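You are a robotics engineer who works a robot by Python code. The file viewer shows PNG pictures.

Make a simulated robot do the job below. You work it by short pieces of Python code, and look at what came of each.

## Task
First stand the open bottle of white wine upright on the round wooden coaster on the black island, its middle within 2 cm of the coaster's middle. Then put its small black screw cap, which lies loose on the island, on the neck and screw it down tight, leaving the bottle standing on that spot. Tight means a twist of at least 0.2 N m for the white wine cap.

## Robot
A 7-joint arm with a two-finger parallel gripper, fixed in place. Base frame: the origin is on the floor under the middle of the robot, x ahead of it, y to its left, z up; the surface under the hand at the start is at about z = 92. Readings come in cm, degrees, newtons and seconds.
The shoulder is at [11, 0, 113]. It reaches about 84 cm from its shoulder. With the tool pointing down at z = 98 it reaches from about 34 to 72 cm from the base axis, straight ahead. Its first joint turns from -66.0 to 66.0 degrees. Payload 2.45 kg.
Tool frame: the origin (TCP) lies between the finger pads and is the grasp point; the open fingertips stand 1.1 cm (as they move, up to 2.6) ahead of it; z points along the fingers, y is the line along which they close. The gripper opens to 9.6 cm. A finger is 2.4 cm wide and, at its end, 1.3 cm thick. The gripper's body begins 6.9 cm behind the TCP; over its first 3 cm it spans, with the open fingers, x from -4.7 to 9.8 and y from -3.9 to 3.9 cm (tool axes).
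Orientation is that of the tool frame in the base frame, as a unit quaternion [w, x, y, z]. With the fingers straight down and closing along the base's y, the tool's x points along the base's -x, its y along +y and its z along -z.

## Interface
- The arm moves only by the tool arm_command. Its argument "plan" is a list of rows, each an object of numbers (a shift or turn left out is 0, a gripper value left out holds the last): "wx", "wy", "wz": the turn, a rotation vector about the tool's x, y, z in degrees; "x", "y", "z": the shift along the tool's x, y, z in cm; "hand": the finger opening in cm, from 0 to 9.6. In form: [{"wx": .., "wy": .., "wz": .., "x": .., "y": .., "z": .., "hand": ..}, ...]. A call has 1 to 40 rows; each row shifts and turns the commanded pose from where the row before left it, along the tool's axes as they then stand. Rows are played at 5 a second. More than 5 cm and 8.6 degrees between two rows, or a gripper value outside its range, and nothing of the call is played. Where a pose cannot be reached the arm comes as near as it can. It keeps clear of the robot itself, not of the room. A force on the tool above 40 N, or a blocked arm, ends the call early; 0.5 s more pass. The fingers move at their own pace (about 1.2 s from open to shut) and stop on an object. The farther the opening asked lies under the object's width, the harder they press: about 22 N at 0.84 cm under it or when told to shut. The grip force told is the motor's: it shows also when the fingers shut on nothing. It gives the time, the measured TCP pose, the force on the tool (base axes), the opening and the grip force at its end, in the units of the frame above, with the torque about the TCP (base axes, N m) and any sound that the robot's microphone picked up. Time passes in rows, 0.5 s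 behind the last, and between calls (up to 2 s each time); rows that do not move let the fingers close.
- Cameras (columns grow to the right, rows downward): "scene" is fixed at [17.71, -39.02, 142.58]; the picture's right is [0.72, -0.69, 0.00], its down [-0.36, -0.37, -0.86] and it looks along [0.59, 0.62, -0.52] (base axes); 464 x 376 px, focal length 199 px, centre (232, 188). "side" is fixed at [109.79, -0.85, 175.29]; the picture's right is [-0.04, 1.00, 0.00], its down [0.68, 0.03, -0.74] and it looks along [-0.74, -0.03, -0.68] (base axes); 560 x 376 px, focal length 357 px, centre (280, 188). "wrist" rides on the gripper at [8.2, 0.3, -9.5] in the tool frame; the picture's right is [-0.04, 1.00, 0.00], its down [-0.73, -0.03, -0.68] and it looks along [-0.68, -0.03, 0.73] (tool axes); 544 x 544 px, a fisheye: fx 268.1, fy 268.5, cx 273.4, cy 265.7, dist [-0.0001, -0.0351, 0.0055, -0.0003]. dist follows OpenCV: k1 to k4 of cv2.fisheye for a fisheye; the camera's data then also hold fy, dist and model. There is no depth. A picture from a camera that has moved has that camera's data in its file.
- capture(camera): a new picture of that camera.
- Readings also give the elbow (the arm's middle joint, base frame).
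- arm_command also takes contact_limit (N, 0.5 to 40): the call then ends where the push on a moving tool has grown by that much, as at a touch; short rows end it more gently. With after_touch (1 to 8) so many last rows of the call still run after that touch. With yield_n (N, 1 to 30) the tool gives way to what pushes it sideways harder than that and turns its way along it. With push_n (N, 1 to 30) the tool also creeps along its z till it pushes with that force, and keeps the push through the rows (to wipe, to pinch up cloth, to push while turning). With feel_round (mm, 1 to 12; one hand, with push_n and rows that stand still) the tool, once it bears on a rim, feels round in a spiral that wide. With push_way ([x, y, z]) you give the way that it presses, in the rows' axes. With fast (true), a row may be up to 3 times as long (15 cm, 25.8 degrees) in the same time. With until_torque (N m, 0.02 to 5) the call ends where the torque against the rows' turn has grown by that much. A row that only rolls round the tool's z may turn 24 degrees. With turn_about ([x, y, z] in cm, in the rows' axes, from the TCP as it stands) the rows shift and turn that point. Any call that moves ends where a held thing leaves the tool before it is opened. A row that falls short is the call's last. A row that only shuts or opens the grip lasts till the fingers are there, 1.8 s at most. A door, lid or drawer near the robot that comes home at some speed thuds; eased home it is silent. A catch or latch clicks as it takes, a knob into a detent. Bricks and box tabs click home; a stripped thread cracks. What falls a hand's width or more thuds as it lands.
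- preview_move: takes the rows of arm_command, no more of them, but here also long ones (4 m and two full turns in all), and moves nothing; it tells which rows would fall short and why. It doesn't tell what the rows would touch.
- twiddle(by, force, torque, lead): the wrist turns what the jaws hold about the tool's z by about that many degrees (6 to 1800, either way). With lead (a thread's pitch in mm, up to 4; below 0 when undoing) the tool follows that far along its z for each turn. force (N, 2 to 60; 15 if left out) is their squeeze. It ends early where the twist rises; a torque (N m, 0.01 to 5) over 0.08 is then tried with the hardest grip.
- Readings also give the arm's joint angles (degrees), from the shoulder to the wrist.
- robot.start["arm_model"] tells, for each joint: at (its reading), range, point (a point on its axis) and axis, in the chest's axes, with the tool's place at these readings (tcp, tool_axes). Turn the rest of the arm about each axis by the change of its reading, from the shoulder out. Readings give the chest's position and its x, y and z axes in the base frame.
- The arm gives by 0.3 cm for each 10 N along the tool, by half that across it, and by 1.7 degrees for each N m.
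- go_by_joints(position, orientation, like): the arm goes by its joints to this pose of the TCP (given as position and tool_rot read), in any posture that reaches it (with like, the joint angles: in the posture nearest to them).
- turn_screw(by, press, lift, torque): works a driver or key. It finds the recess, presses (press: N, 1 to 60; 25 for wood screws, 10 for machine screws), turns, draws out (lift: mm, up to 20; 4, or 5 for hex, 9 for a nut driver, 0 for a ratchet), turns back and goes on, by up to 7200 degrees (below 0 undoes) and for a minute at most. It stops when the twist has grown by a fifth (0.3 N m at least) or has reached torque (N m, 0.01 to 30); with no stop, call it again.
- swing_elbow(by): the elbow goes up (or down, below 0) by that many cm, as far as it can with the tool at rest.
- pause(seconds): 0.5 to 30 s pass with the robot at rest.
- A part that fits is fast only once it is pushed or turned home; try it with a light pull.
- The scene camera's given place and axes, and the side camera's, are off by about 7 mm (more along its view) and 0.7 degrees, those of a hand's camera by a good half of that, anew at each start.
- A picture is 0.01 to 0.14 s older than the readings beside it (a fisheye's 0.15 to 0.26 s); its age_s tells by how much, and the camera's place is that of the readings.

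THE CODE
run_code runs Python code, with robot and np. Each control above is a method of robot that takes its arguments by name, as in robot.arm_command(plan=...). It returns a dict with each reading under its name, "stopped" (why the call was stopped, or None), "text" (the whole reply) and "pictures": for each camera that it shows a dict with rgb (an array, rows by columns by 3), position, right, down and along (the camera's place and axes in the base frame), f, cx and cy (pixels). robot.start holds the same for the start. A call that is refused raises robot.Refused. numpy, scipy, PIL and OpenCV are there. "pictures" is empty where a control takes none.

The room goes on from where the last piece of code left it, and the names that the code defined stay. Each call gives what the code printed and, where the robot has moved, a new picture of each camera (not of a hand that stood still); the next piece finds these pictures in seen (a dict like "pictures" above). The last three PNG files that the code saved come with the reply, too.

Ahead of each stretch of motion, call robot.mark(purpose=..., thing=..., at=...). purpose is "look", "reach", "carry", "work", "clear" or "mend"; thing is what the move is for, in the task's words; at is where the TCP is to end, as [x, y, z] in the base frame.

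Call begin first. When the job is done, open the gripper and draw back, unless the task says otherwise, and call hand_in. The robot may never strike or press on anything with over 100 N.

Request:
begin()

```text
The code runs in /workdir/runs/start0.
time_s: 0.0
position: [36.09, 14.36, 133.06]
tool_rot: [-0.001, 0.0, 1.0, 0.001]
force: [0.4, -0.3, 0.6]
torque: [0.0, 0.01, 0.01]
width: 9.6
gripper_force: 0.0
joint angles: [-28.0, -4.1, 1.5, 81.1, 0.1, 103.0, 29.6]
elbow: [11.19, 0.09, 145.15]
chest position: [11.03, 0.08, 113.05]
chest axes: [[1.0, -0.0002, 0.0], [0.0002, 1.0, 0.0], [0.0, 0.0, 1.0]]
at 0 s; pictures: scene, wrist, side
```

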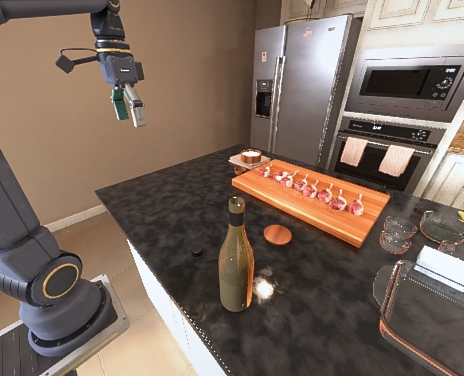

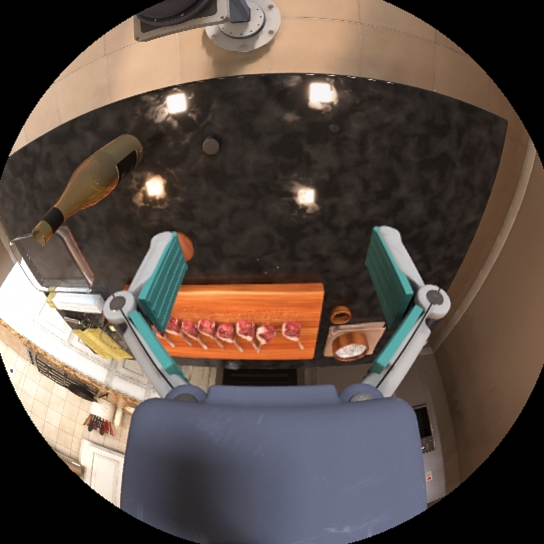

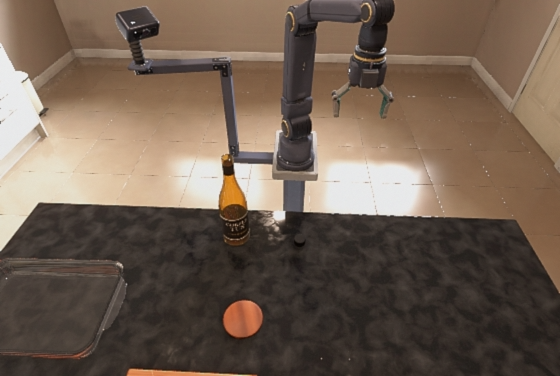

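```python
from PIL import Image
import cv2
from scipy.spatial.transform import Rotation as Rot
print({k:v for k,v in robot.start.items() if k!='pictures'})
P0=robot.start['pictures']
for k,v in P0.items(): print(k,{a:b for a,b in v.items() if a!='rgb'})
def crop(p,box,s,name,gamma=1.0):
    im=p['rgb'][box[1]:box[3],box[0]:box[2]]
    im=(255*(im/255.)**gamma).astype(np.uint8)
    im=cv2.resize(im,None,fx=s,fy=s,interpolation=cv2.INTER_CUBIC)
    Image.fromarray(im).save(name)
crop(P0['scene'],(170,180,310,320),7,'a.png',0.7)
crop(P0['side'],(190,140,330,350),6,'b.png',0.7)
crop(P0['wrist'],(10,100,250,280),5,'c.png',0.7)
```

```text
{'stopped': None, 'text': 'time_s: 0.0\nposition: [36.09, 14.36, 133.06]\ntool_rot: [-0.001, 0.0, 1.0, 0.001]\nforce: [0.4, -0.3, 0.6]\ntorque: [0.0, 0.01, 0.01]\nwidth: 9.6\ngripper_force: 0.0\njoint angles: [-28.0, -4.1, 1.5, 81.1, 0.1, 103.0, 29.6]\nelbow: [11.19, 0.09, 145.15]\nchest position: [11.03, 0.08, 113.05]\nchest axes: [[1.0, -0.0002, 0.0], [0.0002, 1.0, 0.0], [0.0, 0.0, 1.0]]', 'time_s': 0.0, 'position': [36.09, 14.36, 133.06], 'tool_rot': [-0.001, 0.0, 1.0, 0.001], 'force': [0.4, -0.3, 0.6], 'torque': [0.0, 0.01, 0.01], 'width': 9.6, 'gripper_force': 0.0, 'joint angles': [-28.0, -4.1, 1.5, 81.1, 0.1, 103.0, 29.6], 'elbow': [11.19, 0.09, 145.15], 'chest position': [11.03, 0.08, 113.05], 'chest axes': [[1.0, -0.0002, 0.0], [0.0002, 1.0, 0.0], [0.0, 0.0, 1.0]], 'arm_model': {'at': [-28.04, -4.11, 1.53, 81.11, 0.11, 103.0, 29.6], 'range': [[-64.0, 64.0], [-84.0, 118.0], [-147.0, 147.0], [2.0, 147.0], [-164.0, 164.0], [-115.0, 115.0], [-172.0, 172.0]], 'point': [[0.0, 0.0, -11.6], [0.0, 0.0, 0.0], [-0.61, -0.33, 9.65], [0.37, 0.28, 32.36], [7.89, 4.56, 37.21], [25.04, 14.29, 41.76], [25.04, 14.29, 35.26]], 'axis': [[0.0, 0.0, -1.0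], [-0.4701, 0.8826, 0.0], [-0.0633, -0.0337, 0.9974], [-0.4934, 0.8698, -0.0019], [0.8473, 0.4811, 0.225], [-0.4938, 0.8696, -0.0001], [0.0001, -0.0001, -1.0]], 'slides': [False, False, False, False, False, False, False], 'tcp': [25.04, 14.29, 20.1], 'tool_axes': [[-1.0, 0.0002, -0.0001], [0.0002, 1.0, -0.0001], [0.0001, -0.0001, -1.0]]}}
scene {'position': array([ 17.71, -39.02, 142.58]), 'right': array([ 0.7207, -0.6933,  0.    ]), 'down': array([-0.358 , -0.3721, -0.8564]), 'along': array([ 0.5937,  0.6172, -0.5163]), 'f': 198.9, 'cx': 232.0, 'cy': 188.0, 'age_s': 0.065}
wrist {'position': array([ 27.82,  14.69, 142.73]), 'right': array([4.080e-02, 9.992e-01, 2.000e-04]), 'down': array([ 0.7333, -0.0301,  0.6792]), 'along': array([ 0.6787, -0.0276, -0.734 ]), 'f': 268.1, 'cx': 273.4, 'cy': 265.7, 'fy': 268.5, 'dist': array([-0.0001, -0.0351,  0.0055, -0.0003]), 'model': 'fisheye', 'age_s': 0.19}
side {'position': array([109.79,  -0.85, 175.29]), 'right': array([-0.043 ,  0.9991,  0.    ]), 'down': array([ 0.6752,  0.029 , -0.737 ]), 'along': array([-0.7364, -0.0317, -0.6758]), 'f': 356.9, 'cx': 280.0, 'cy': 188.0, 'age_s': 0.066}
at 0 s; pictures: a.png, b.png, c.png
```

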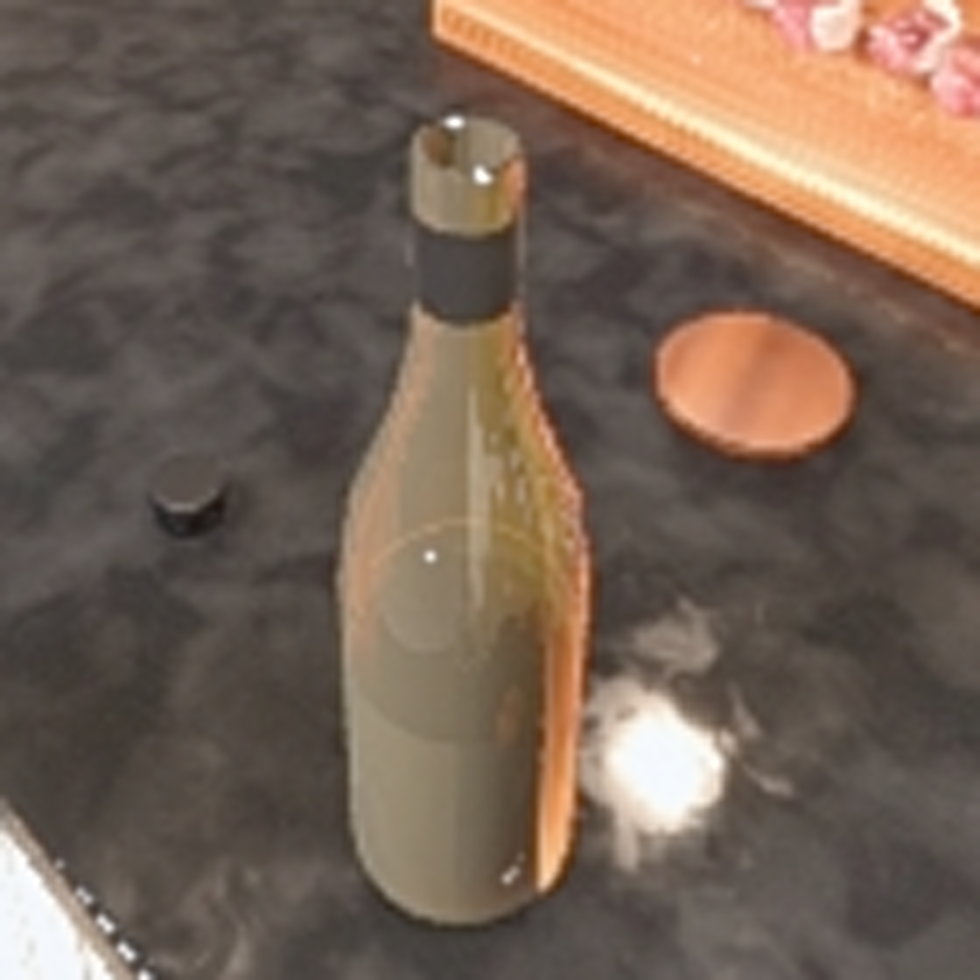

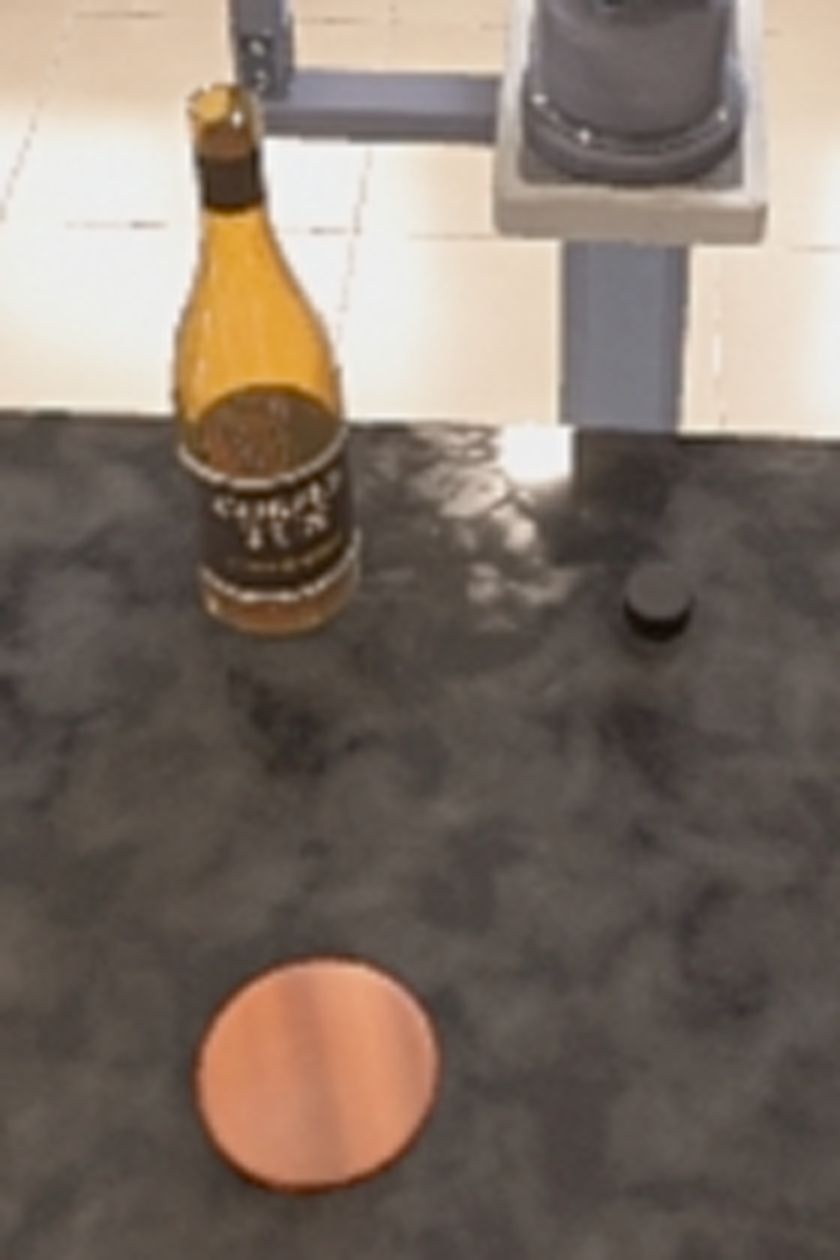

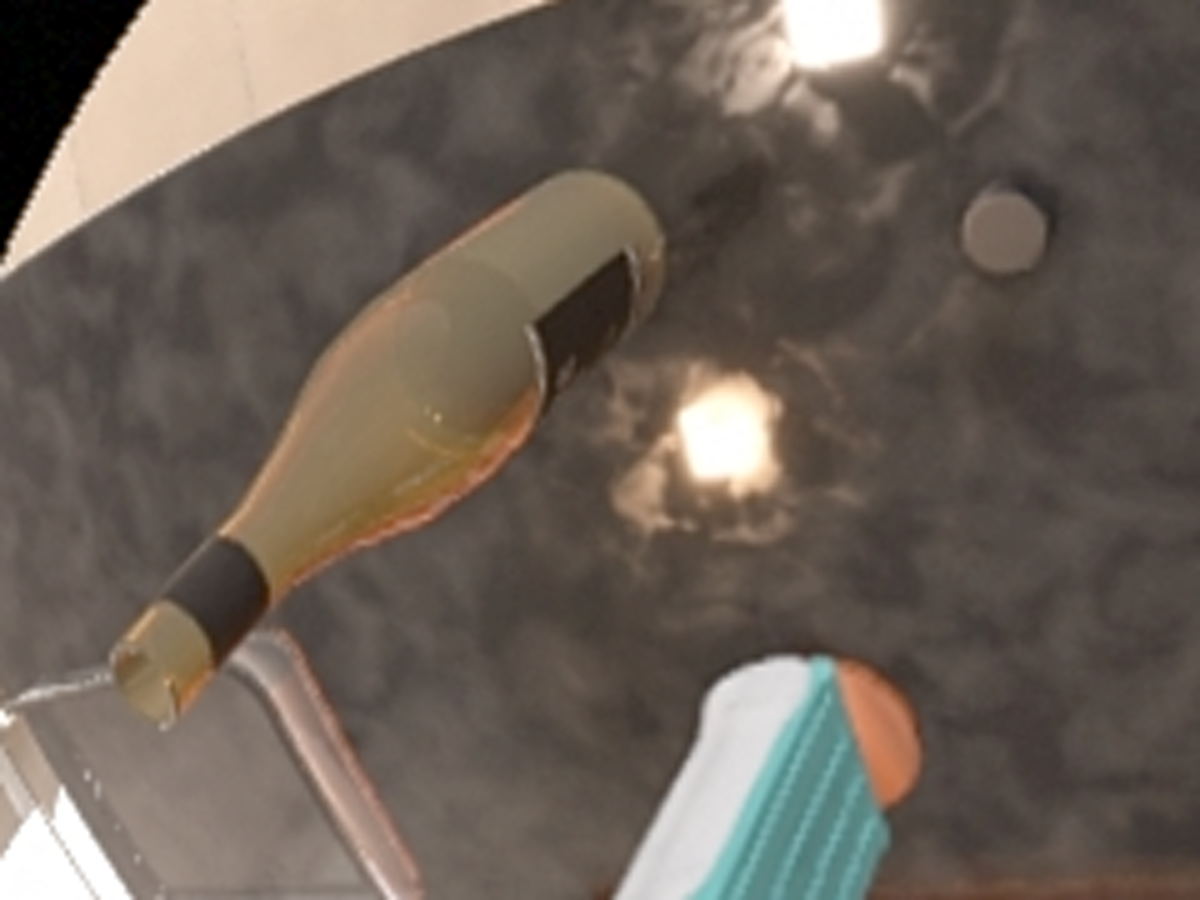

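```python
np.set_printoptions(precision=2,suppress=True)
def ray(p,u,v):
    if p.get('model')=='fisheye':
        K=np.array([[p['f'],0,p['cx']],[0,p['fy'],p['cy']],[0,0,1.]])
        x=(u-p['cx'])/p['f'];y=(v-p['cy'])/p['fy'];td=np.hypot(x,y);t=td;k=p['dist']
        for i in range(50): t=td/(1+k[0]*t**2+k[1]*t**4+k[2]*t**6+k[3]*t**8)
        c=np.array([x/td*np.sin(t),y/td*np.sin(t),np.cos(t)])
    else: c=np.array([(u-p['cx'])/p['f'],(v-p['cy'])/p['f'],1])
    d=c[0]*p['right']+c[1]*p['down']+c[2]*p['along']
    return np.array(p['position'],float),d/np.linalg.norm(d)
def proj(p,X):
    X=np.atleast_2d(X)-p['position']
    c=np.stack([X@p['right'],X@p['down'],X@p['along']],1)
    if p.get('model')=='fisheye':
        r=np.hypot(c[:,0],c[:,1]);t=np.arctan2(r,c[:,2]);k=p['dist']
        td=t*(1+k[0]*t**2+k[1]*t**4+k[2]*t**6+k[3]*t**8)
        return np.stack([p['cx']+p['f']*td*c[:,0]/r,p['cy']+p['fy']*td*c[:,1]/r],1)
    return np.stack([p['cx']+p['f']*c[:,0]/c[:,2],p['cy']+p['f']*c[:,1]/c[:,2]],1)
def tri(rs):
    A=np.zeros((3,3));b=np.zeros(3)
    for o,d in rs:
        M=np.eye(3)-np.outer(d,d);A+=M;b+=M@o
    X=np.linalg.solve(A,b)
    return X,np.array([np.linalg.norm(np.cross(X-o,d)) for o,d in rs])
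def onz(r,z):
    o,d=r;return o+d*(z-o[2])/d[2]
sc=lambda X,Y:ray(P0['scene'],170+X/7-.5,180+Y/7-.5)
sd=lambda X,Y:ray(P0['side'],190+X/6-.5,140+Y/6-.5)
wr=lambda X,Y:ray(P0['wrist'],10+X/5-.5,100+Y/5-.5)
print('mouth',tri([sc(467,148),sd(218,106),wr(143,688)]))
print('cap top',tri([sc(187,480),sd(659,592),wr(1004,232)]))
print('coaster',tri([sc(755,381),sd(318,1072)]))
for z in (92,92.6): 
    print(onz(sc(755,381),z),onz(sd(318,1072),z),onz(sd(197,1072),z),onz(sd(440,1072),z))
print('cap',onz(sc(187,480),93.6),onz(sd(659,592),93.6),onz(wr(1004,232),93.6),onz(wr(962,232),93.6),onz(wr(1046,232),93.6))
print('base front',onz(sc(460,927),92),onz(sd(278,636),92),onz(wr(635,190),92))
print('liq',tri([sc(467,632),sd(268,440),wr(465,338)]))
```

```text
mouth (array([ 40.3 , -17.23, 121.37]), array([0.57, 0.04, 0.58]))
cap top (array([41.55,  1.97, 92.45]), array([0.74, 0.14, 0.81]))
coaster (array([ 66.47, -12.09,  91.03]), array([0.01, 0.01]))
[ 65.55 -12.59  92.  ] [ 66.97 -11.97  92.  ] [ 67.18 -16.95  92.  ] [66.75 -6.95 92.  ]
[ 64.98 -12.9   92.6 ] [ 67.28 -11.89  92.6 ] [ 67.49 -16.83  92.6 ] [67.06 -6.91 92.6 ]
cap [40.21  0.77 93.6 ] [42.31  1.93 93.6 ] [42.06  2.21 93.6 ] [41.86  0.57 93.6 ] [42.24  3.83 93.6 ]
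base front [ 36.13 -20.99  92.  ] [ 44.56 -16.64  92.  ] [ 38.04 -13.66  92.  ]
liq (array([ 39.98, -17.29, 101.04]), array([0.23, 0.31, 0.27]))
at 0 s; pictures: none, as the robot has not moved
```

```python
from scipy.spatial.transform import Slerp
from scipy.optimize import least_squares
from scipy.interpolate import CubicSpline
def q2R(q): return Rot.from_quat([q[1],q[2],q[3],q[0]]).as_matrix()
def Rz(a): return Rot.from_euler('z',a,degrees=True).as_matrix()
def Ry(a): return Rot.from_euler('y',a,degrees=True).as_matrix()
RD=np.diag([-1.,1,-1])
def ori(yaw,tilt): return Rz(yaw)@Ry(-tilt)@RD
def pose(r): return np.array(r['position'],float),q2R(r['tool_rot'])
def rows_from(p,R,poses,hands=None):
    rows=[]
    for i,(p2,R2) in enumerate(poses):
        d=R.T@(p2-p);w=Rot.from_matrix(R.T@R2).as_rotvec(degrees=True)
        row=dict(x=d[0],y=d[1],z=d[2],wx=w[0],wy=w[1],wz=w[2])
        if hands is not None and hands[i] is not None: row['hand']=hands[i]
        rows.append({k:float(v) for k,v in row.items()});p,R=p2,R2
    return rows
def ease(n):
    t=np.arange(1,n+1)/n;return (1-np.cos(np.pi*t))/2
def bez(pts,s):
    pts=[np.array(q,float) for q in pts]
    while len(pts)>1: pts=[a*(1-s)+b*s for a,b in zip(pts[:-1],pts[1:])]
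    return pts[0]
def path(p,R,p2,R2,n,via=()):
    sl=Slerp([0,1],Rot.from_matrix([R,R2]))
    return [(bez([p,*via,p2],s),sl(min(s,1)).as_matrix()) for s in ease(n)]
AM=robot.start['arm_model'];CH=np.array(robot.start['chest position'])
def fk(q):
    R=np.eye(3);t=np.zeros(3);pts=[]
    for i in range(7):
        a=np.array(AM['axis'][i]);a/=np.linalg.norm(a);c=np.array(AM['point'][i])
        pts.append(R@c+t+CH)
        Ri=Rot.from_rotvec(a*np.radians(q[i]-AM['at'][i])).as_matrix()
        t=R@(c-Ri@c)+t;R=R@Ri
    return R@np.array(AM['tcp'])+t+CH,R@np.array(AM['tool_axes']).T,np.array(pts)
def stretch(p,R): return np.linalg.norm(p-21.66*R[:,2]-CH)
p,R=pose(robot.start)
print(ori(-12,22))
for name,pp,RR in [('pre',[37.7,-16.6,126],ori(-12,22)),('vert',[66,-12,124],ori(0,0)),('lean48',[65.5,-12,125],ori(48,22)),('lean-72',[65.5,-12,124],ori(-72,22)),('cap',[41.3,1.5,95],ori(48,22))]:
    pp=np.array(pp,float)
    r=robot.preview_move(plan=rows_from(p,R,path(p,R,pp,RR,12)))
    print(name,round(stretch(pp,RR),1),r['text'])
print({k:v for k,v in r.items() if k!='text'})
```

```text
[[-0.91  0.21  0.37]
 [ 0.19  0.98 -0.08]
 [-0.37  0.   -0.93]]
pre 40.8 every row is in reach
vert 65.0 would fall short: row 10, 11, 12 (row 10: joint 6 at its end (1 is at the shoulder); short by 1.8 cm and 0.0 degrees; no clear posture reaches the last pose from here; it does with the tool turned by [0.0, -30.0, 0.0] degrees about the base axes)
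lean48 61.3 every row is in reach
lean-72 60.7 every row is in reach
cap 25.3 every row is in reach
{'stopped': None, 'every row is in reach': '', 'pictures': {}}
at 0 s; pictures: scene, wrist, side
```

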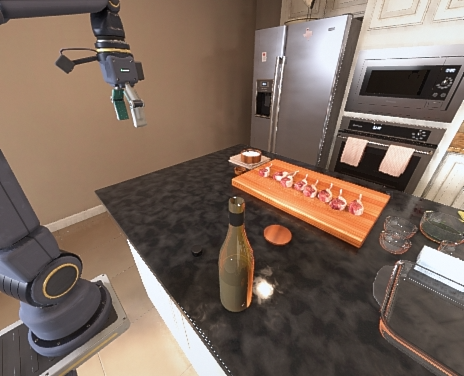

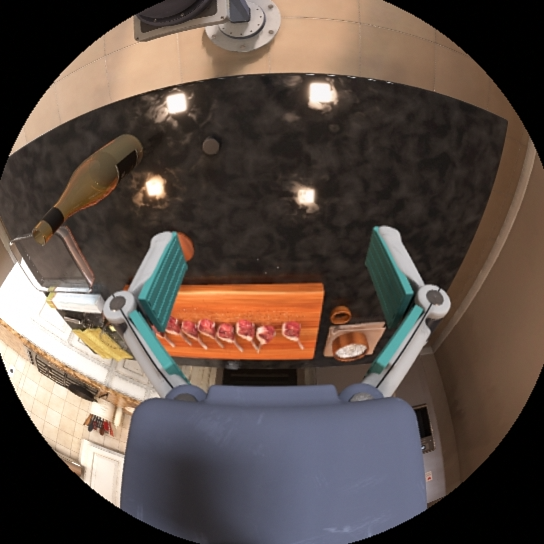

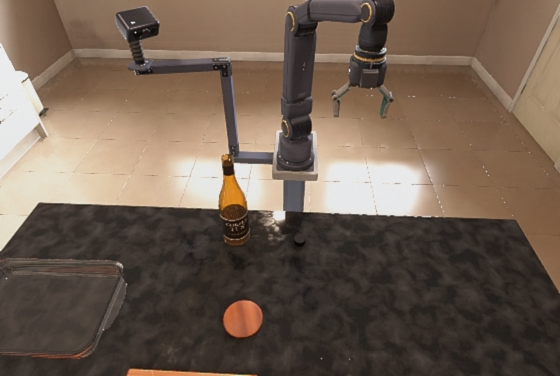

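```python
LOG=[]
cur=pose(robot.start)
def run(poses,hands=None,**kw):
    global cur,last
    rows=rows_from(*cur,poses,hands)
    r=robot.arm_command(plan=rows,**kw);last=r;LOG.append(r)
    print(r['text'])
    m=pose(r)
    print('err',m[0]-poses[-1][0],Rot.from_matrix(m[1]@poses[-1][1].T).as_rotvec(degrees=True))
    cur=m if r['stopped'] else poses[-1]
    return r
RB=ori(-15,30)
G=np.array([40.3,-17.2,119.3])
pre=G-RB[:,2]*7.5
robot.mark(purpose='reach',thing='bottle of white wine',at=G.tolist())
n=13
r=run(path(*cur,pre,RB,n,via=[pre+np.array([-1.5,6,4])]),hands=[None]*5+[7.0]*8)
```

```text
time_s: 3.1
position: [36.61, -16.28, 125.87]
tool_rot: [0.258, 0.126, 0.957, -0.036]
force: [-0.1, 0.1, -0.6]
torque: [0.02, -0.02, 0.01]
width: 7.01
gripper_force: 0.0
joint angles: [-13.3, -29.9, -32.6, 116.2, -15.5, 59.5, -0.6]
elbow: [-2.24, -4.72, 141.92]
joints allow a turn about the tool's z of: [210.0, -140.0]
chest position: [11.03, 0.08, 113.05]
chest axes: [[1.0, 0.0, 0.0], [0.0, 1.0, 0.0], [0.0, 0.0, 1.0]]
err [-0.07 -0.05  0.07] [-0.27 -0.14 -0.06]
at 3 s; pictures: scene, wrist, side
```

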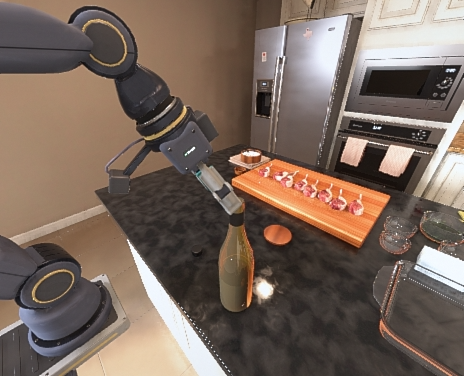

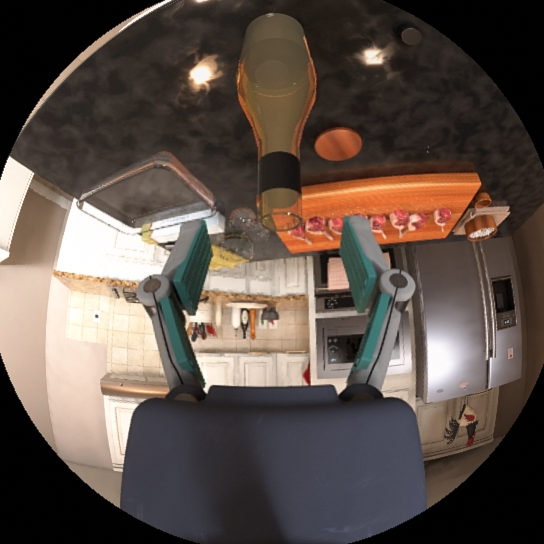

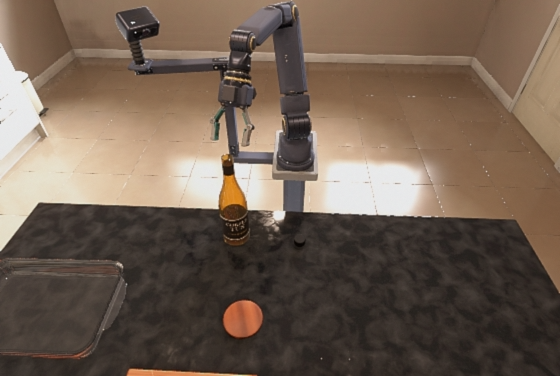

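```python
def snap(cam,n=4):
    ps=[robot.capture(camera=cam) for i in range(n)]
    p=dict(ps[-1]['pictures'][cam]);p['rgb']=np.mean([q['pictures'][cam]['rgb'] for q in ps],0)
    p['tcp']=pose(ps[-1]) if 'position' in ps[-1] else pose(last)
    return p
W1=snap('wrist');S1=snap('scene');D1=snap('side')
print({a:b for a,b in W1.items() if a!='rgb'})
print(robot.capture(camera='wrist')['text'])
crop(W1,(220,130,380,250),7,'a.png',0.7)
crop(W1,(220,0,440,120),5,'b.png',0.6)
crop(W1,(130,190,430,340),4,'c.png',0.7)
```

```text
{'position': array([ 25.34, -12.9 , 129.95]), 'right': array([0.29, 0.96, 0.02]), 'down': array([ 0.28, -0.1 ,  0.96]), 'along': array([ 0.92, -0.28, -0.29]), 'f': 268.1, 'cx': 273.4, 'cy': 265.7, 'fy': 268.5, 'dist': array([-0.  , -0.04,  0.01, -0.  ]), 'model': 'fisheye', 'age_s': 0.197, 'tcp': (array([ 36.61, -16.28, 125.87]), array([[-0.84,  0.26,  0.48],
       [ 0.22,  0.97, -0.13],
       [-0.5 , -0.  , -0.86]]))}
taken
at 3 s; pictures: a.png, b.png, c.png
```

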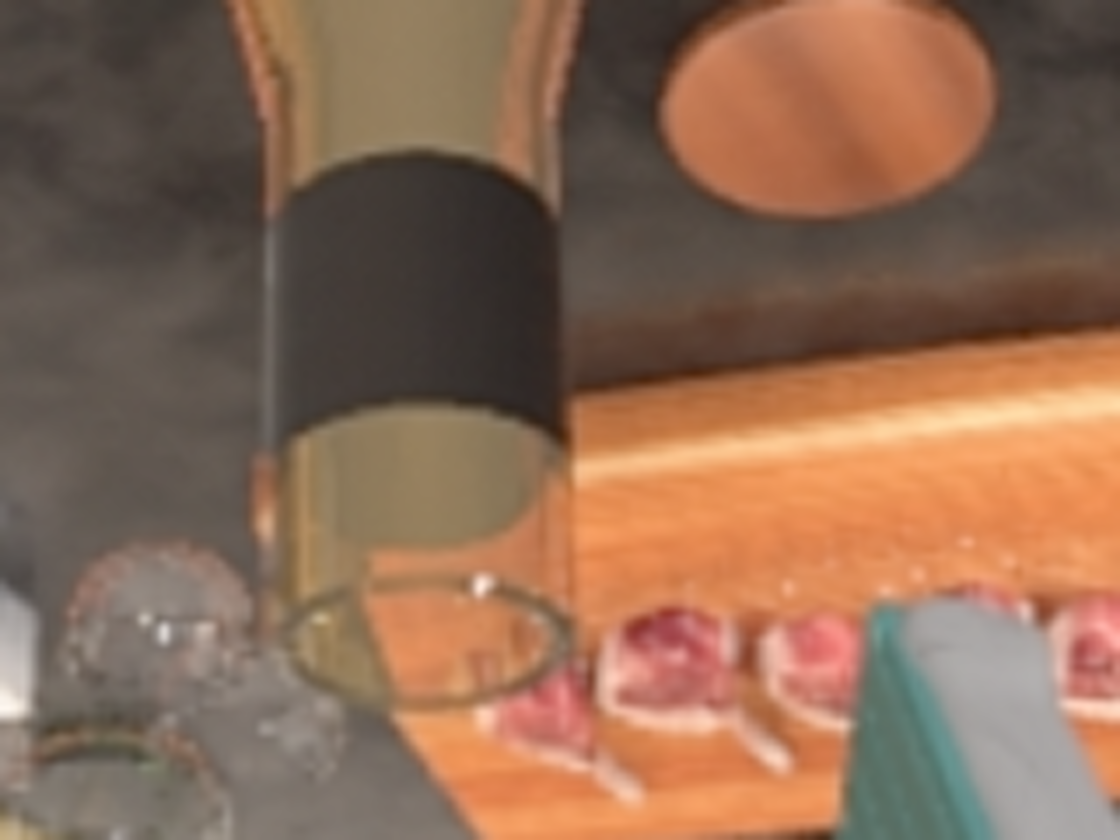

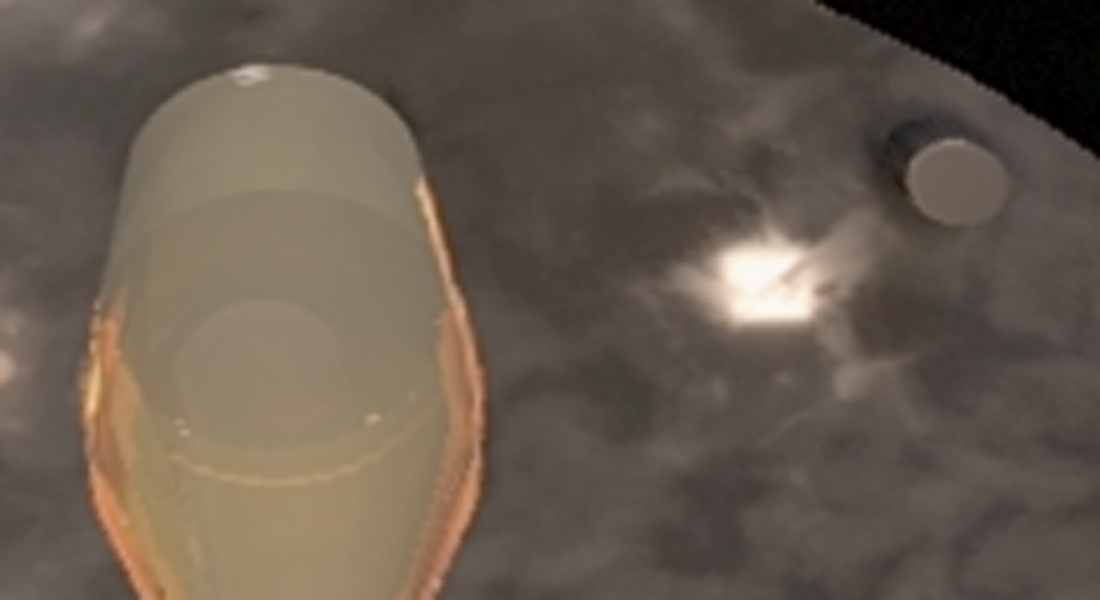

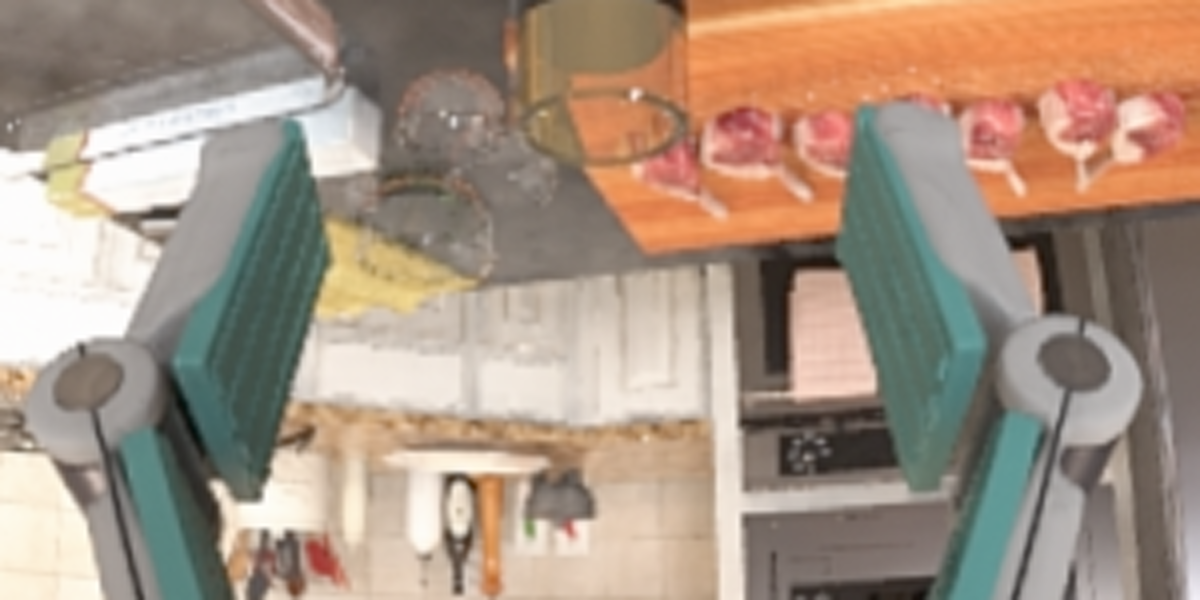

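```python
W0=dict(P0['wrist']);W0['tcp']=pose(robot.start)
def px(box,s): return lambda X,Y:(box[0]+X/s-.5,box[1]+Y/s-.5)
def corr(p,e,wrist):
    q=dict(p);dR=Rot.from_rotvec(np.radians(e[3:6])).as_matrix();dt=e[:3]
    if wrist:
        R=p['tcp'][1];dR=R@dR@R.T;dt=R@dt
    q['position']=p['position']+dt
    for k in('right','down','along'): q[k]=dR@p[k]
    return q
a=px((170,180),7);b=px((190,140),6);c=px((10,100),5);d=px((220,130),7);e=px((220,0),5);f=px((130,190),4)
OBS=[('mouth','scene',S1,a(467,148),.6),('mouth','side',D1,b(218,106),.6),('mouth','wrist',W0,c(143,688),.7),('mouth','wrist',W1,d(428,642),.5),
('cap','scene',S1,a(187,480),.5),('cap','side',D1,b(659,592),.5),('cap','wrist',W0,c(1004,232),.4),('cap','wrist',W1,e(958,183),.4),
('coaster','scene',S1,a(755,381),.5),('coaster','side',D1,b(318,1070),.5),('coaster','wrist',W1,d(828,112),.8),
('tc','scene',S1,(95,191),1.5),('tc','side',D1,(516,220),1.5),('tc','wrist',W0,(507,121),1.5),
('b1','scene',S1,(232,179),1.5),('b1','wrist',W0,(323,283),1.5),('b1','wrist',W1,(478,175),2.),
]
FING=[(W1,f(300,125),(1,-1,0),7.01),(W1,f(329,258),(-1,-1,0),7.01),(W1,f(214,372),(1,-1,1),7.01),(W1,f(262,497),(-1,-1,1),7.01),
(W1,f(857,112),(1,1,0),7.01),(W1,f(837,245),(-1,1,0),7.01),(W1,f(953,352),(1,1,1),7.01),(W1,f(913,488),(-1,1,1),7.01)]
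def BA(verbose=True):
    global E,PT
    names=sorted({o[0] for o in OBS});ci={'scene':0,'side':6,'wrist':12}
    x0=np.r_[np.zeros(18),1.15,2,-2.5,np.concatenate([tri([ray(o[2],*o[3]) for o in OBS if o[0]==n])[0] for n in names])]
    def res(x):
        r=[x[:6]/np.r_[[.5]*3,[.45]*3],x[6:12]/np.r_[[.5]*3,[.45]*3],x[12:18]/np.r_[[.28]*3,[.28]*3],[(x[18]-1.15)/.1]]
        for n,cam,p,uv,s in OBS:
            i=21+3*names.index(n);r.append((proj(corr(p,x[ci[cam]:ci[cam]+6],cam=='wrist'),x[i:i+3])[0]-uv)/s)
        for p,uv,(sx,sy,k),w in FING:
            X=p['tcp'][0]+p['tcp'][1]@np.array([sx*x[18],sy*w/2,x[19+k]])
            r.append((proj(corr(p,x[12:18],True),X)[0]-uv)/1.0)
        return np.concatenate(r)
    s=least_squares(res,x0);x=s.x;sd_=np.sqrt(np.diag(np.linalg.inv(s.jac.T@s.jac)))
    E={k:x[i:i+6] for k,i in ci.items()};PT={n:x[21+3*i:24+3*i] for i,n in enumerate(names)}
    print(E,sd_[12:18],x[18:21])
    for i,n in enumerate(names): print(n,PT[n],sd_[21+3*i:24+3*i])
    if verbose: print(s.fun[19:].reshape(-1,2).T)
BA()
```

```text
{'scene': array([ 0.99,  0.35,  0.32,  0.53, -0.37, -0.19]), 'side': array([ 0.13, -0.06,  0.26,  0.14,  0.12, -0.03]), 'wrist': array([-0.03, -0.08, -0.04,  0.11,  0.09, -0.32])} [0.05 0.04 0.18 0.15 0.22 0.17] [ 1.05  1.55 -2.64]
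b1 [80.38 25.98 93.74] [1.05 0.58 0.91]
cap [42.07  2.14 93.76] [0.18 0.12 0.27]
coaster [ 67.09 -11.75  92.78] [0.26 0.17 0.29]
mouth [ 40.72 -17.05 122.03] [0.16 0.06 0.16]
tc [29.03 71.89 90.87] [0.44 0.82 0.81]
[[ 0.32 -0.18  0.08  0.11  0.27  0.13  0.   -0.05 -0.38 -0.07 -0.4   0.33
   0.31 -0.34 -0.72 -0.18  0.61 -0.49 -0.36 -0.01  1.06  1.16  1.29 -0.99
  -1.22]
 [ 0.05 -0.13 -0.49  0.12 -0.56 -0.05  0.34 -0.54 -0.38  0.11 -0.13 -0.6
  -0.08 -0.46  2.24  1.01  0.24  0.59 -0.6  -0.52  1.33 -0.25 -0.77  0.01
   0.09]]
at 3 s; pictures: none, as the robot has not moved
```

```python
G=np.array([40.75,-17.03,119.5])
robot.mark(purpose='reach',thing='bottle of white wine',at=G.tolist())
r=run(path(*cur,G,RB,7),hands=[None]*3+[5.0]*4)
W2=snap('wrist')
crop(W2,(180,160,380,380),5,'a.png',0.7)
```

```text
time_s: 4.9
position: [40.67, -17.03, 119.58]
tool_rot: [0.257, 0.127, 0.957, -0.036]
force: [-0.7, 0.2, 0.2]
torque: [0.03, -0.03, -0.01]
width: 4.98
gripper_force: 0.0
joint angles: [-17.3, -20.8, -40.9, 122.2, -12.2, 44.1, -3.7]
elbow: [2.45, -4.63, 143.75]
joints allow a turn about the tool's z of: [200.0, -150.0]
chest position: [11.03, 0.08, 113.05]
chest axes: [[1.0, 0.0, 0.0], [0.0, 1.0, 0.0], [0.0, 0.0, 1.0]]
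err [-0.08  0.    0.08] [-0.22 -0.03 -0.17]
at 5 s; pictures: scene, wrist, side, a.png
```

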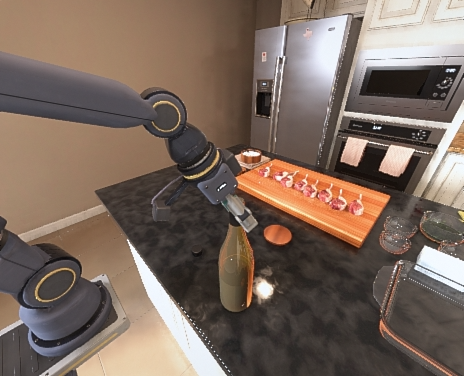

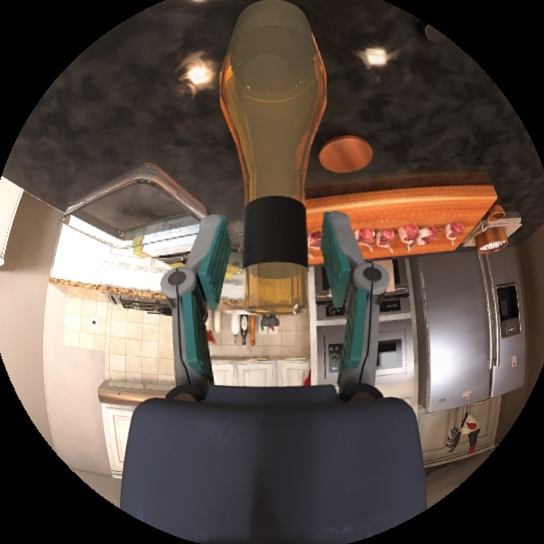

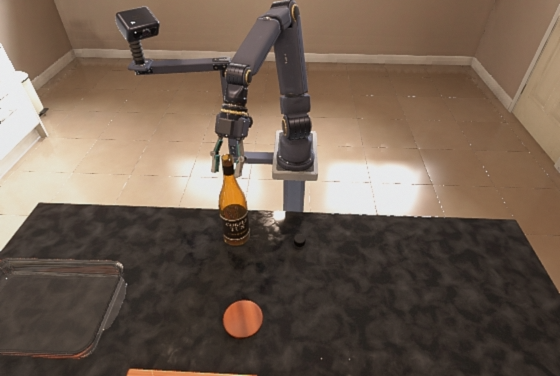

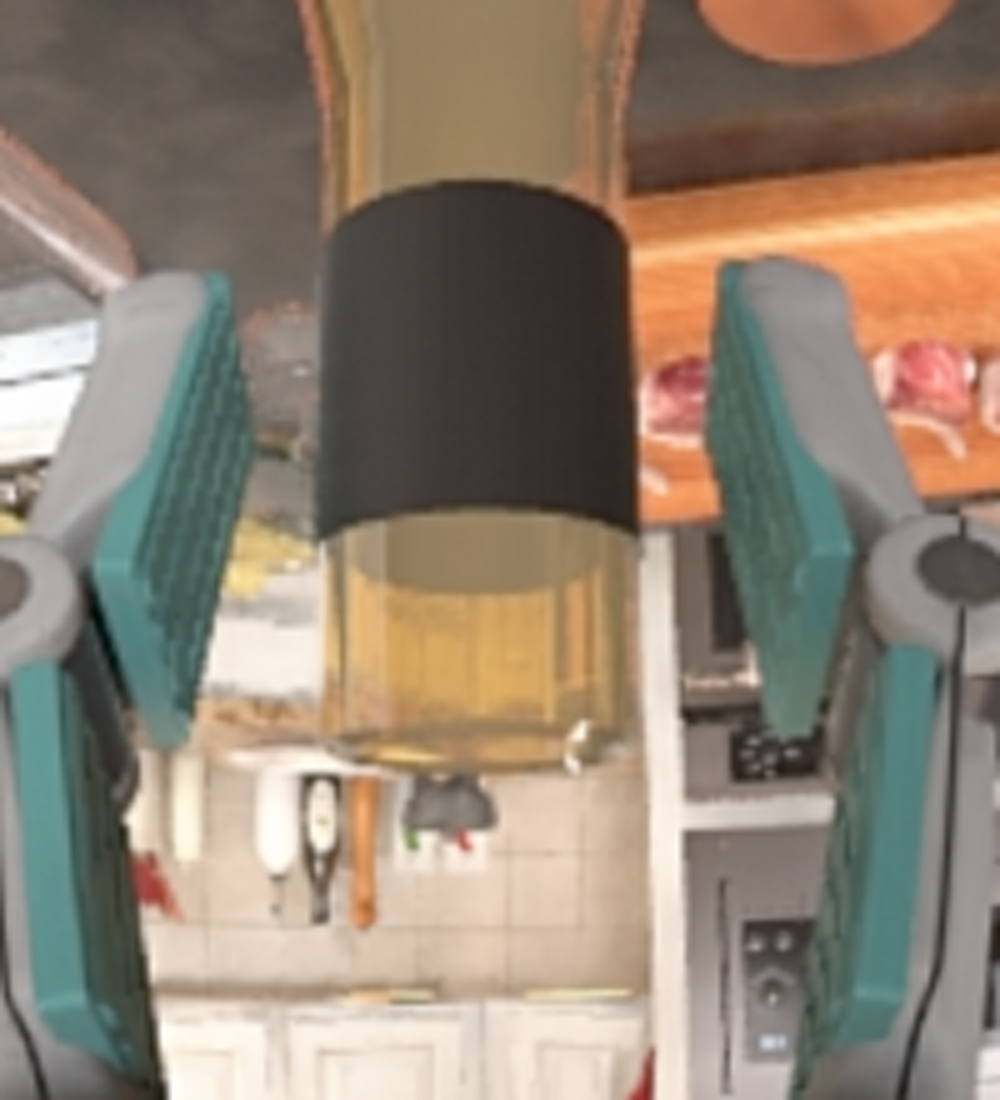

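```python
g=px((180,160),5)
OBS+=[('mouth','wrist',W2,g(480,753),.7),('coaster','wrist',W2,(345.2,154.3),1.)]
FING+=[(W2,g(228,277),(1,-1,0),4.98),(W2,g(722,265),(1,1,0),4.98)][:0]
BA(False)
robot.mark(purpose='reach',thing='bottle of white wine',at=G.tolist())
r=run([cur],hands=[0.0])
W3=snap('wrist')
if 2.3<r['width']<3.3:
    up=G+np.array([0.6,0.1,3.5])
    robot.mark(purpose='carry',thing='bottle of white wine',at=[66.4,-11.6,120.2])
    r=run(path(*cur,up,RB,5,via=[G+np.array([0,0,2.5])]))
```

```text
{'scene': array([ 0.81,  0.64,  0.34,  0.37, -0.43, -0.37]), 'side': array([ 0.03,  0.03,  0.35, -0.08,  0.13, -0.17]), 'wrist': array([-0.02, -0.03,  0.06,  0.26,  0.05, -0.13])} [0.05 0.04 0.18 0.13 0.22 0.16] [ 1.05  1.65 -2.54]
b1 [80.34 25.69 93.78] [1.05 0.56 0.9 ]
cap [42.04  2.03 93.88] [0.18 0.1  0.27]
coaster [ 66.91 -11.87  92.86] [0.25 0.14 0.27]
mouth [ 40.44 -17.   122.17] [0.13 0.05 0.15]
tc [29.22 71.71 90.77] [0.44 0.81 0.8 ]
time_s: 5.8
position: [40.68, -17.0, 119.58]
tool_rot: [0.257, 0.126, 0.958, -0.035]
force: [0.1, 0.9, -0.5]
mean force: [0.17, 0.7, 0.38]
torque: [0.01, -0.02, 0.0]
width: 2.95
gripper_force: 22.0
joint angles: [-17.3, -20.8, -40.9, 122.2, -12.2, 44.1, -3.7]
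elbow: [2.45, -4.63, 143.75]
joints allow a turn about the tool's z of: [200.0, -150.0]
chest position: [11.03, 0.08, 113.05]
chest axes: [[1.0, 0.0, 0.0], [0.0, 1.0, 0.0], [0.0, 0.0, 1.0]]
err [-0.07  0.03  0.08] [-0.14 -0.02 -0.02]
time_s: 7.1
position: [41.34, -17.04, 123.23]
tool_rot: [0.257, 0.127, 0.957, -0.036]
force: [0.0, -0.1, -9.5]
torque: [0.0, -0.03, 0.0]
width: 2.95
gripper_force: 22.2
joint angles: [-17.3, -20.5, -39.0, 115.6, -11.4, 50.8, -3.3]
elbow: [2.72, -4.26, 143.92]
joints allow a turn about the tool's z of: [200.0, -150.0]
chest position: [11.04, 0.08, 113.05]
chest axes: [[1.0, 0.0, -0.0001], [0.0, 1.0, 0.0], [0.0001, 0.0, 1.0]]
err [-0.01 -0.11  0.23] [-0.22 -0.03 -0.17]
at 7 s; pictures: scene, wrist, side
```

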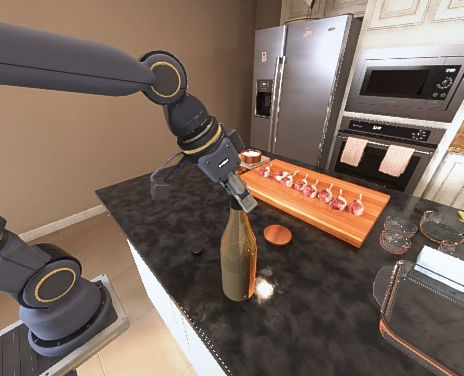

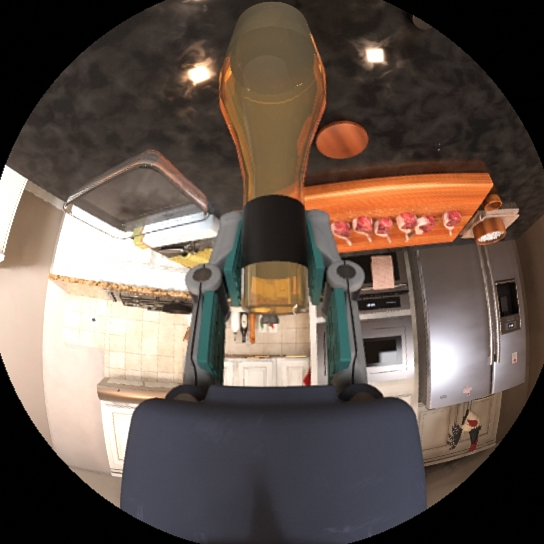

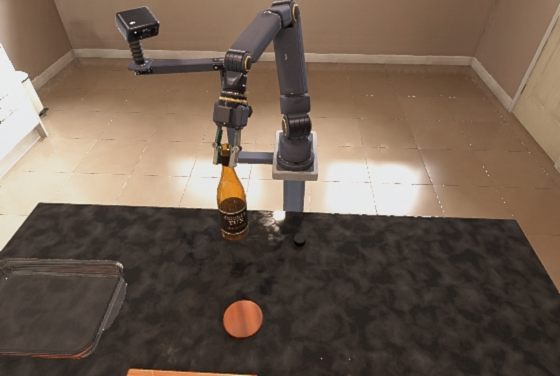

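```python
W4=snap('wrist',2)
T=np.array([66.65,-11.78,121.6])
r=run(path(*cur,T,RB,18,via=[T+np.array([-3,-.6,3.5])]))
W5=snap('wrist');S5=snap('scene');D5=snap('side')
crop(W5,(190,0,360,130),6,'a.png',0.7)
crop(S5,(240,140,330,260),8,'b.png',0.8)
crop(D5,(200,220,290,350),8,'c.png',0.8)
```

```text
time_s: 10.9
position: [66.6, -11.94, 121.72]
tool_rot: [0.257, 0.127, 0.957, -0.036]
force: [0.6, 0.0, -9.2]
torque: [0.03, 0.02, 0.02]
width: 2.95
gripper_force: 21.8
joint angles: [-14.1, 29.4, -40.9, 71.3, 24.2, 56.2, -11.0]
elbow: [28.57, 2.5, 139.8]
joints allow a turn about the tool's z of: [200.0, -180.0]
chest position: [11.05, 0.08, 113.05]
chest axes: [[1.0, 0.0, -0.0001], [0.0, 1.0, 0.0], [0.0001, 0.0, 1.0]]
err [-0.05 -0.16  0.12] [-0.22 -0.03 -0.17]
at 11 s; pictures: scene, wrist, side, a.png, b.png, c.png
```

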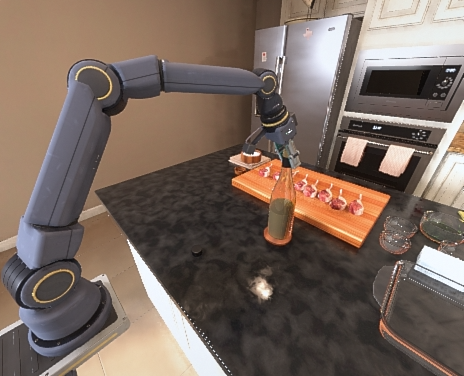

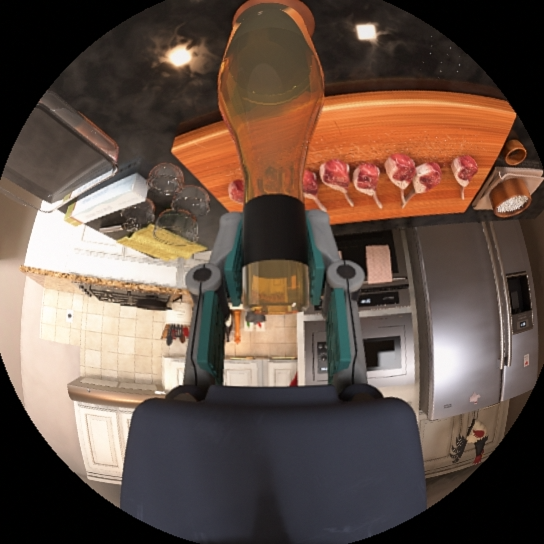

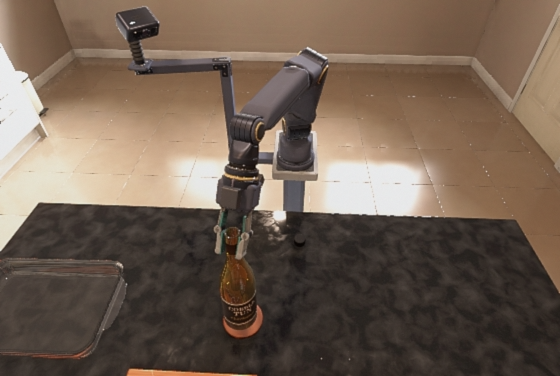

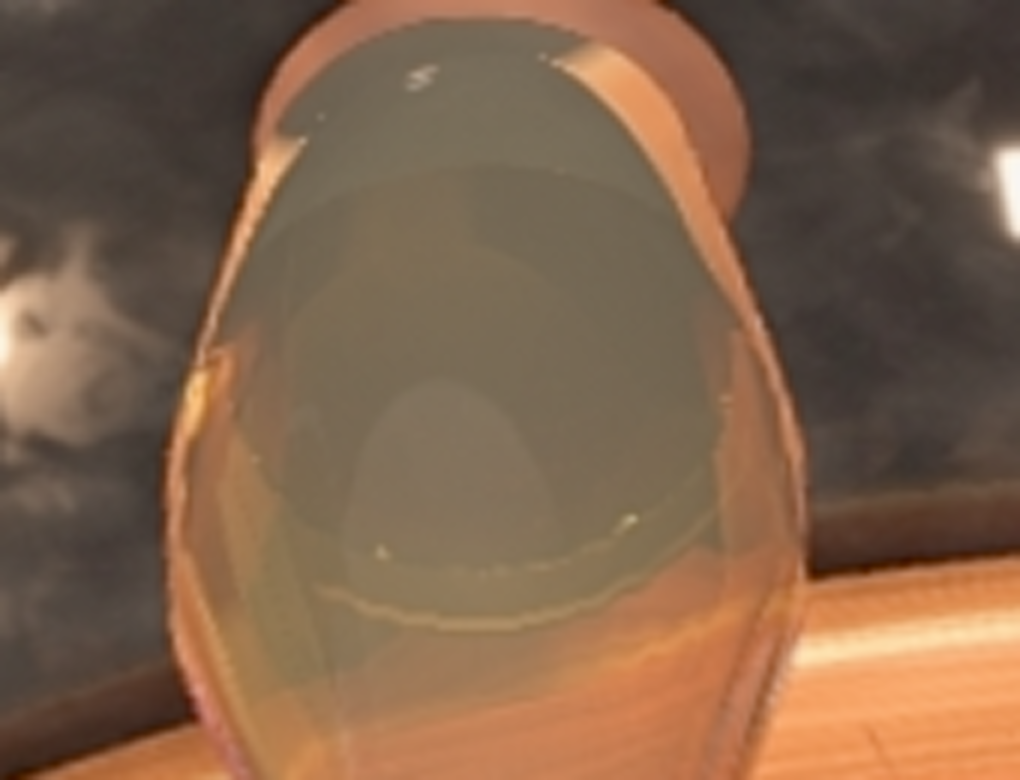

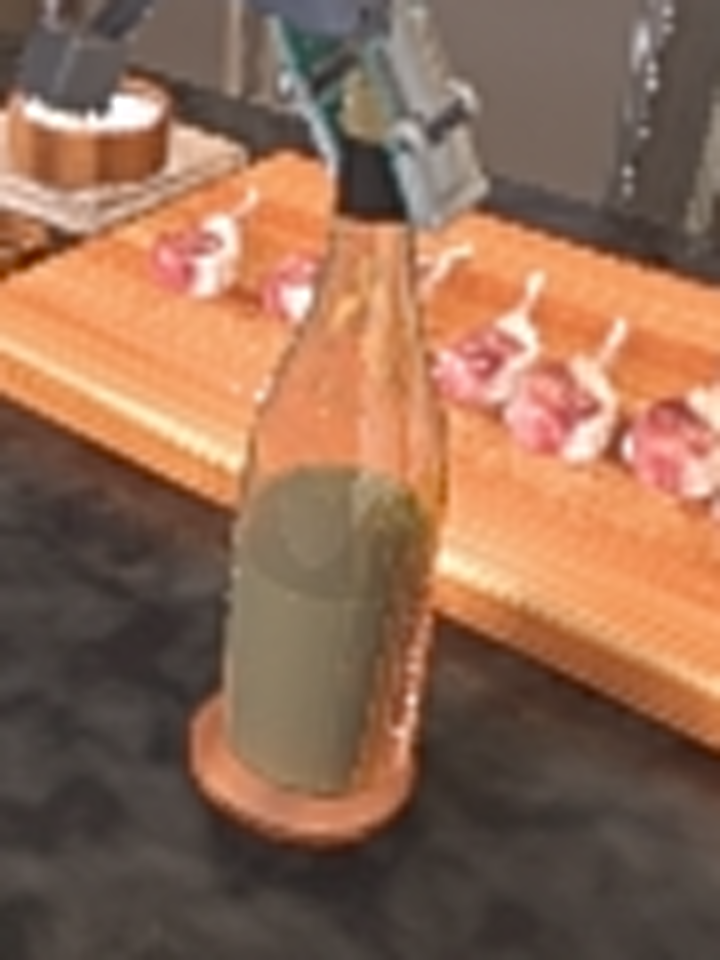

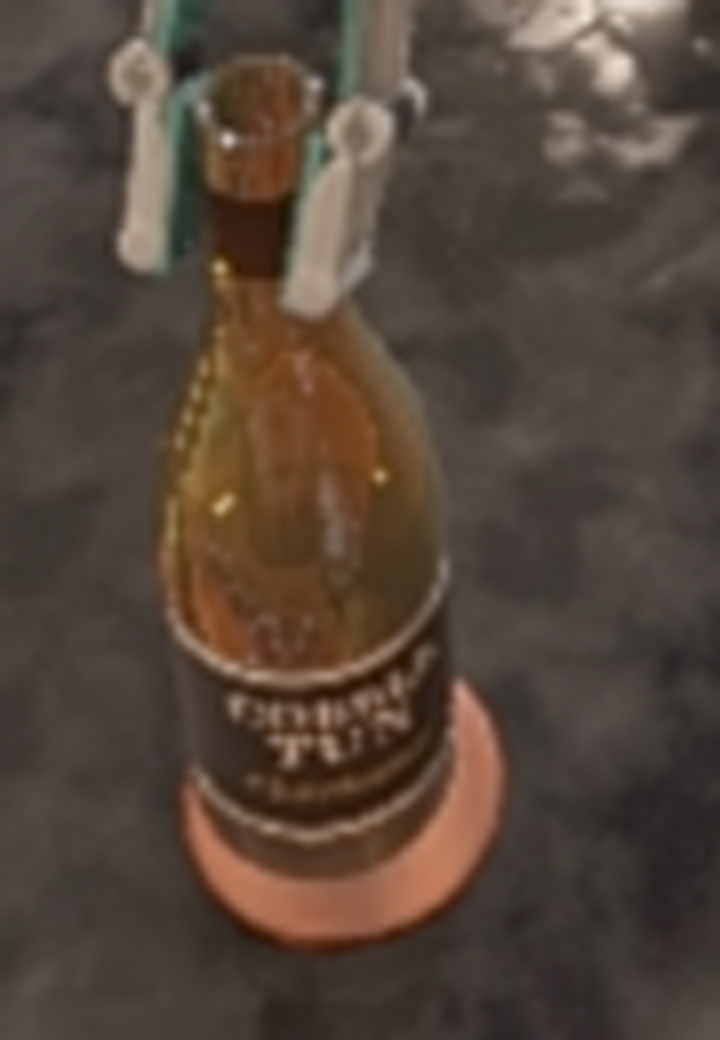

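```python
T2=np.array([66.72,-11.52,120.1])
robot.mark(purpose='carry',thing='bottle of white wine',at=T2.tolist())
zs=[121.3,121.0,120.75,120.55,120.4,120.28,120.16,120.04,119.92,119.8,119.68,119.56,119.44]
poses=[(np.r_[T[:2]+(T2-T)[:2]*min(1,(i+1)/2),z],RB) for i,z in enumerate(zs)]
r=run(poses,contact_limit=5)
```

```text
time_s: 12.7
position: [66.66, -11.57, 120.94]
tool_rot: [0.257, 0.126, 0.958, -0.036]
force: [-0.4, -0.5, -6.1]
torque: [-0.07, -0.05, 0.0]
width: 2.95
gripper_force: 22.1
joint angles: [-14.7, 29.5, -40.7, 72.9, 24.1, 54.5, -10.9]
elbow: [28.43, 2.67, 140.18]
joints allow a turn about the tool's z of: [200.0, -180.0]
chest position: [11.04, 0.08, 113.05]
chest axes: [[1.0, 0.0, -0.0001], [0.0, 1.0, 0.0], [0.0001, 0.0, 1.0]]
stopped in row 6: the force on the tool changed by as much as was asked; the commanded pose now lies on the row's line, as far along as the tool got
err [-0.06 -0.05  1.5 ] [-0.25 -0.   -0.05]
at 13 s; pictures: scene, wrist, side
```

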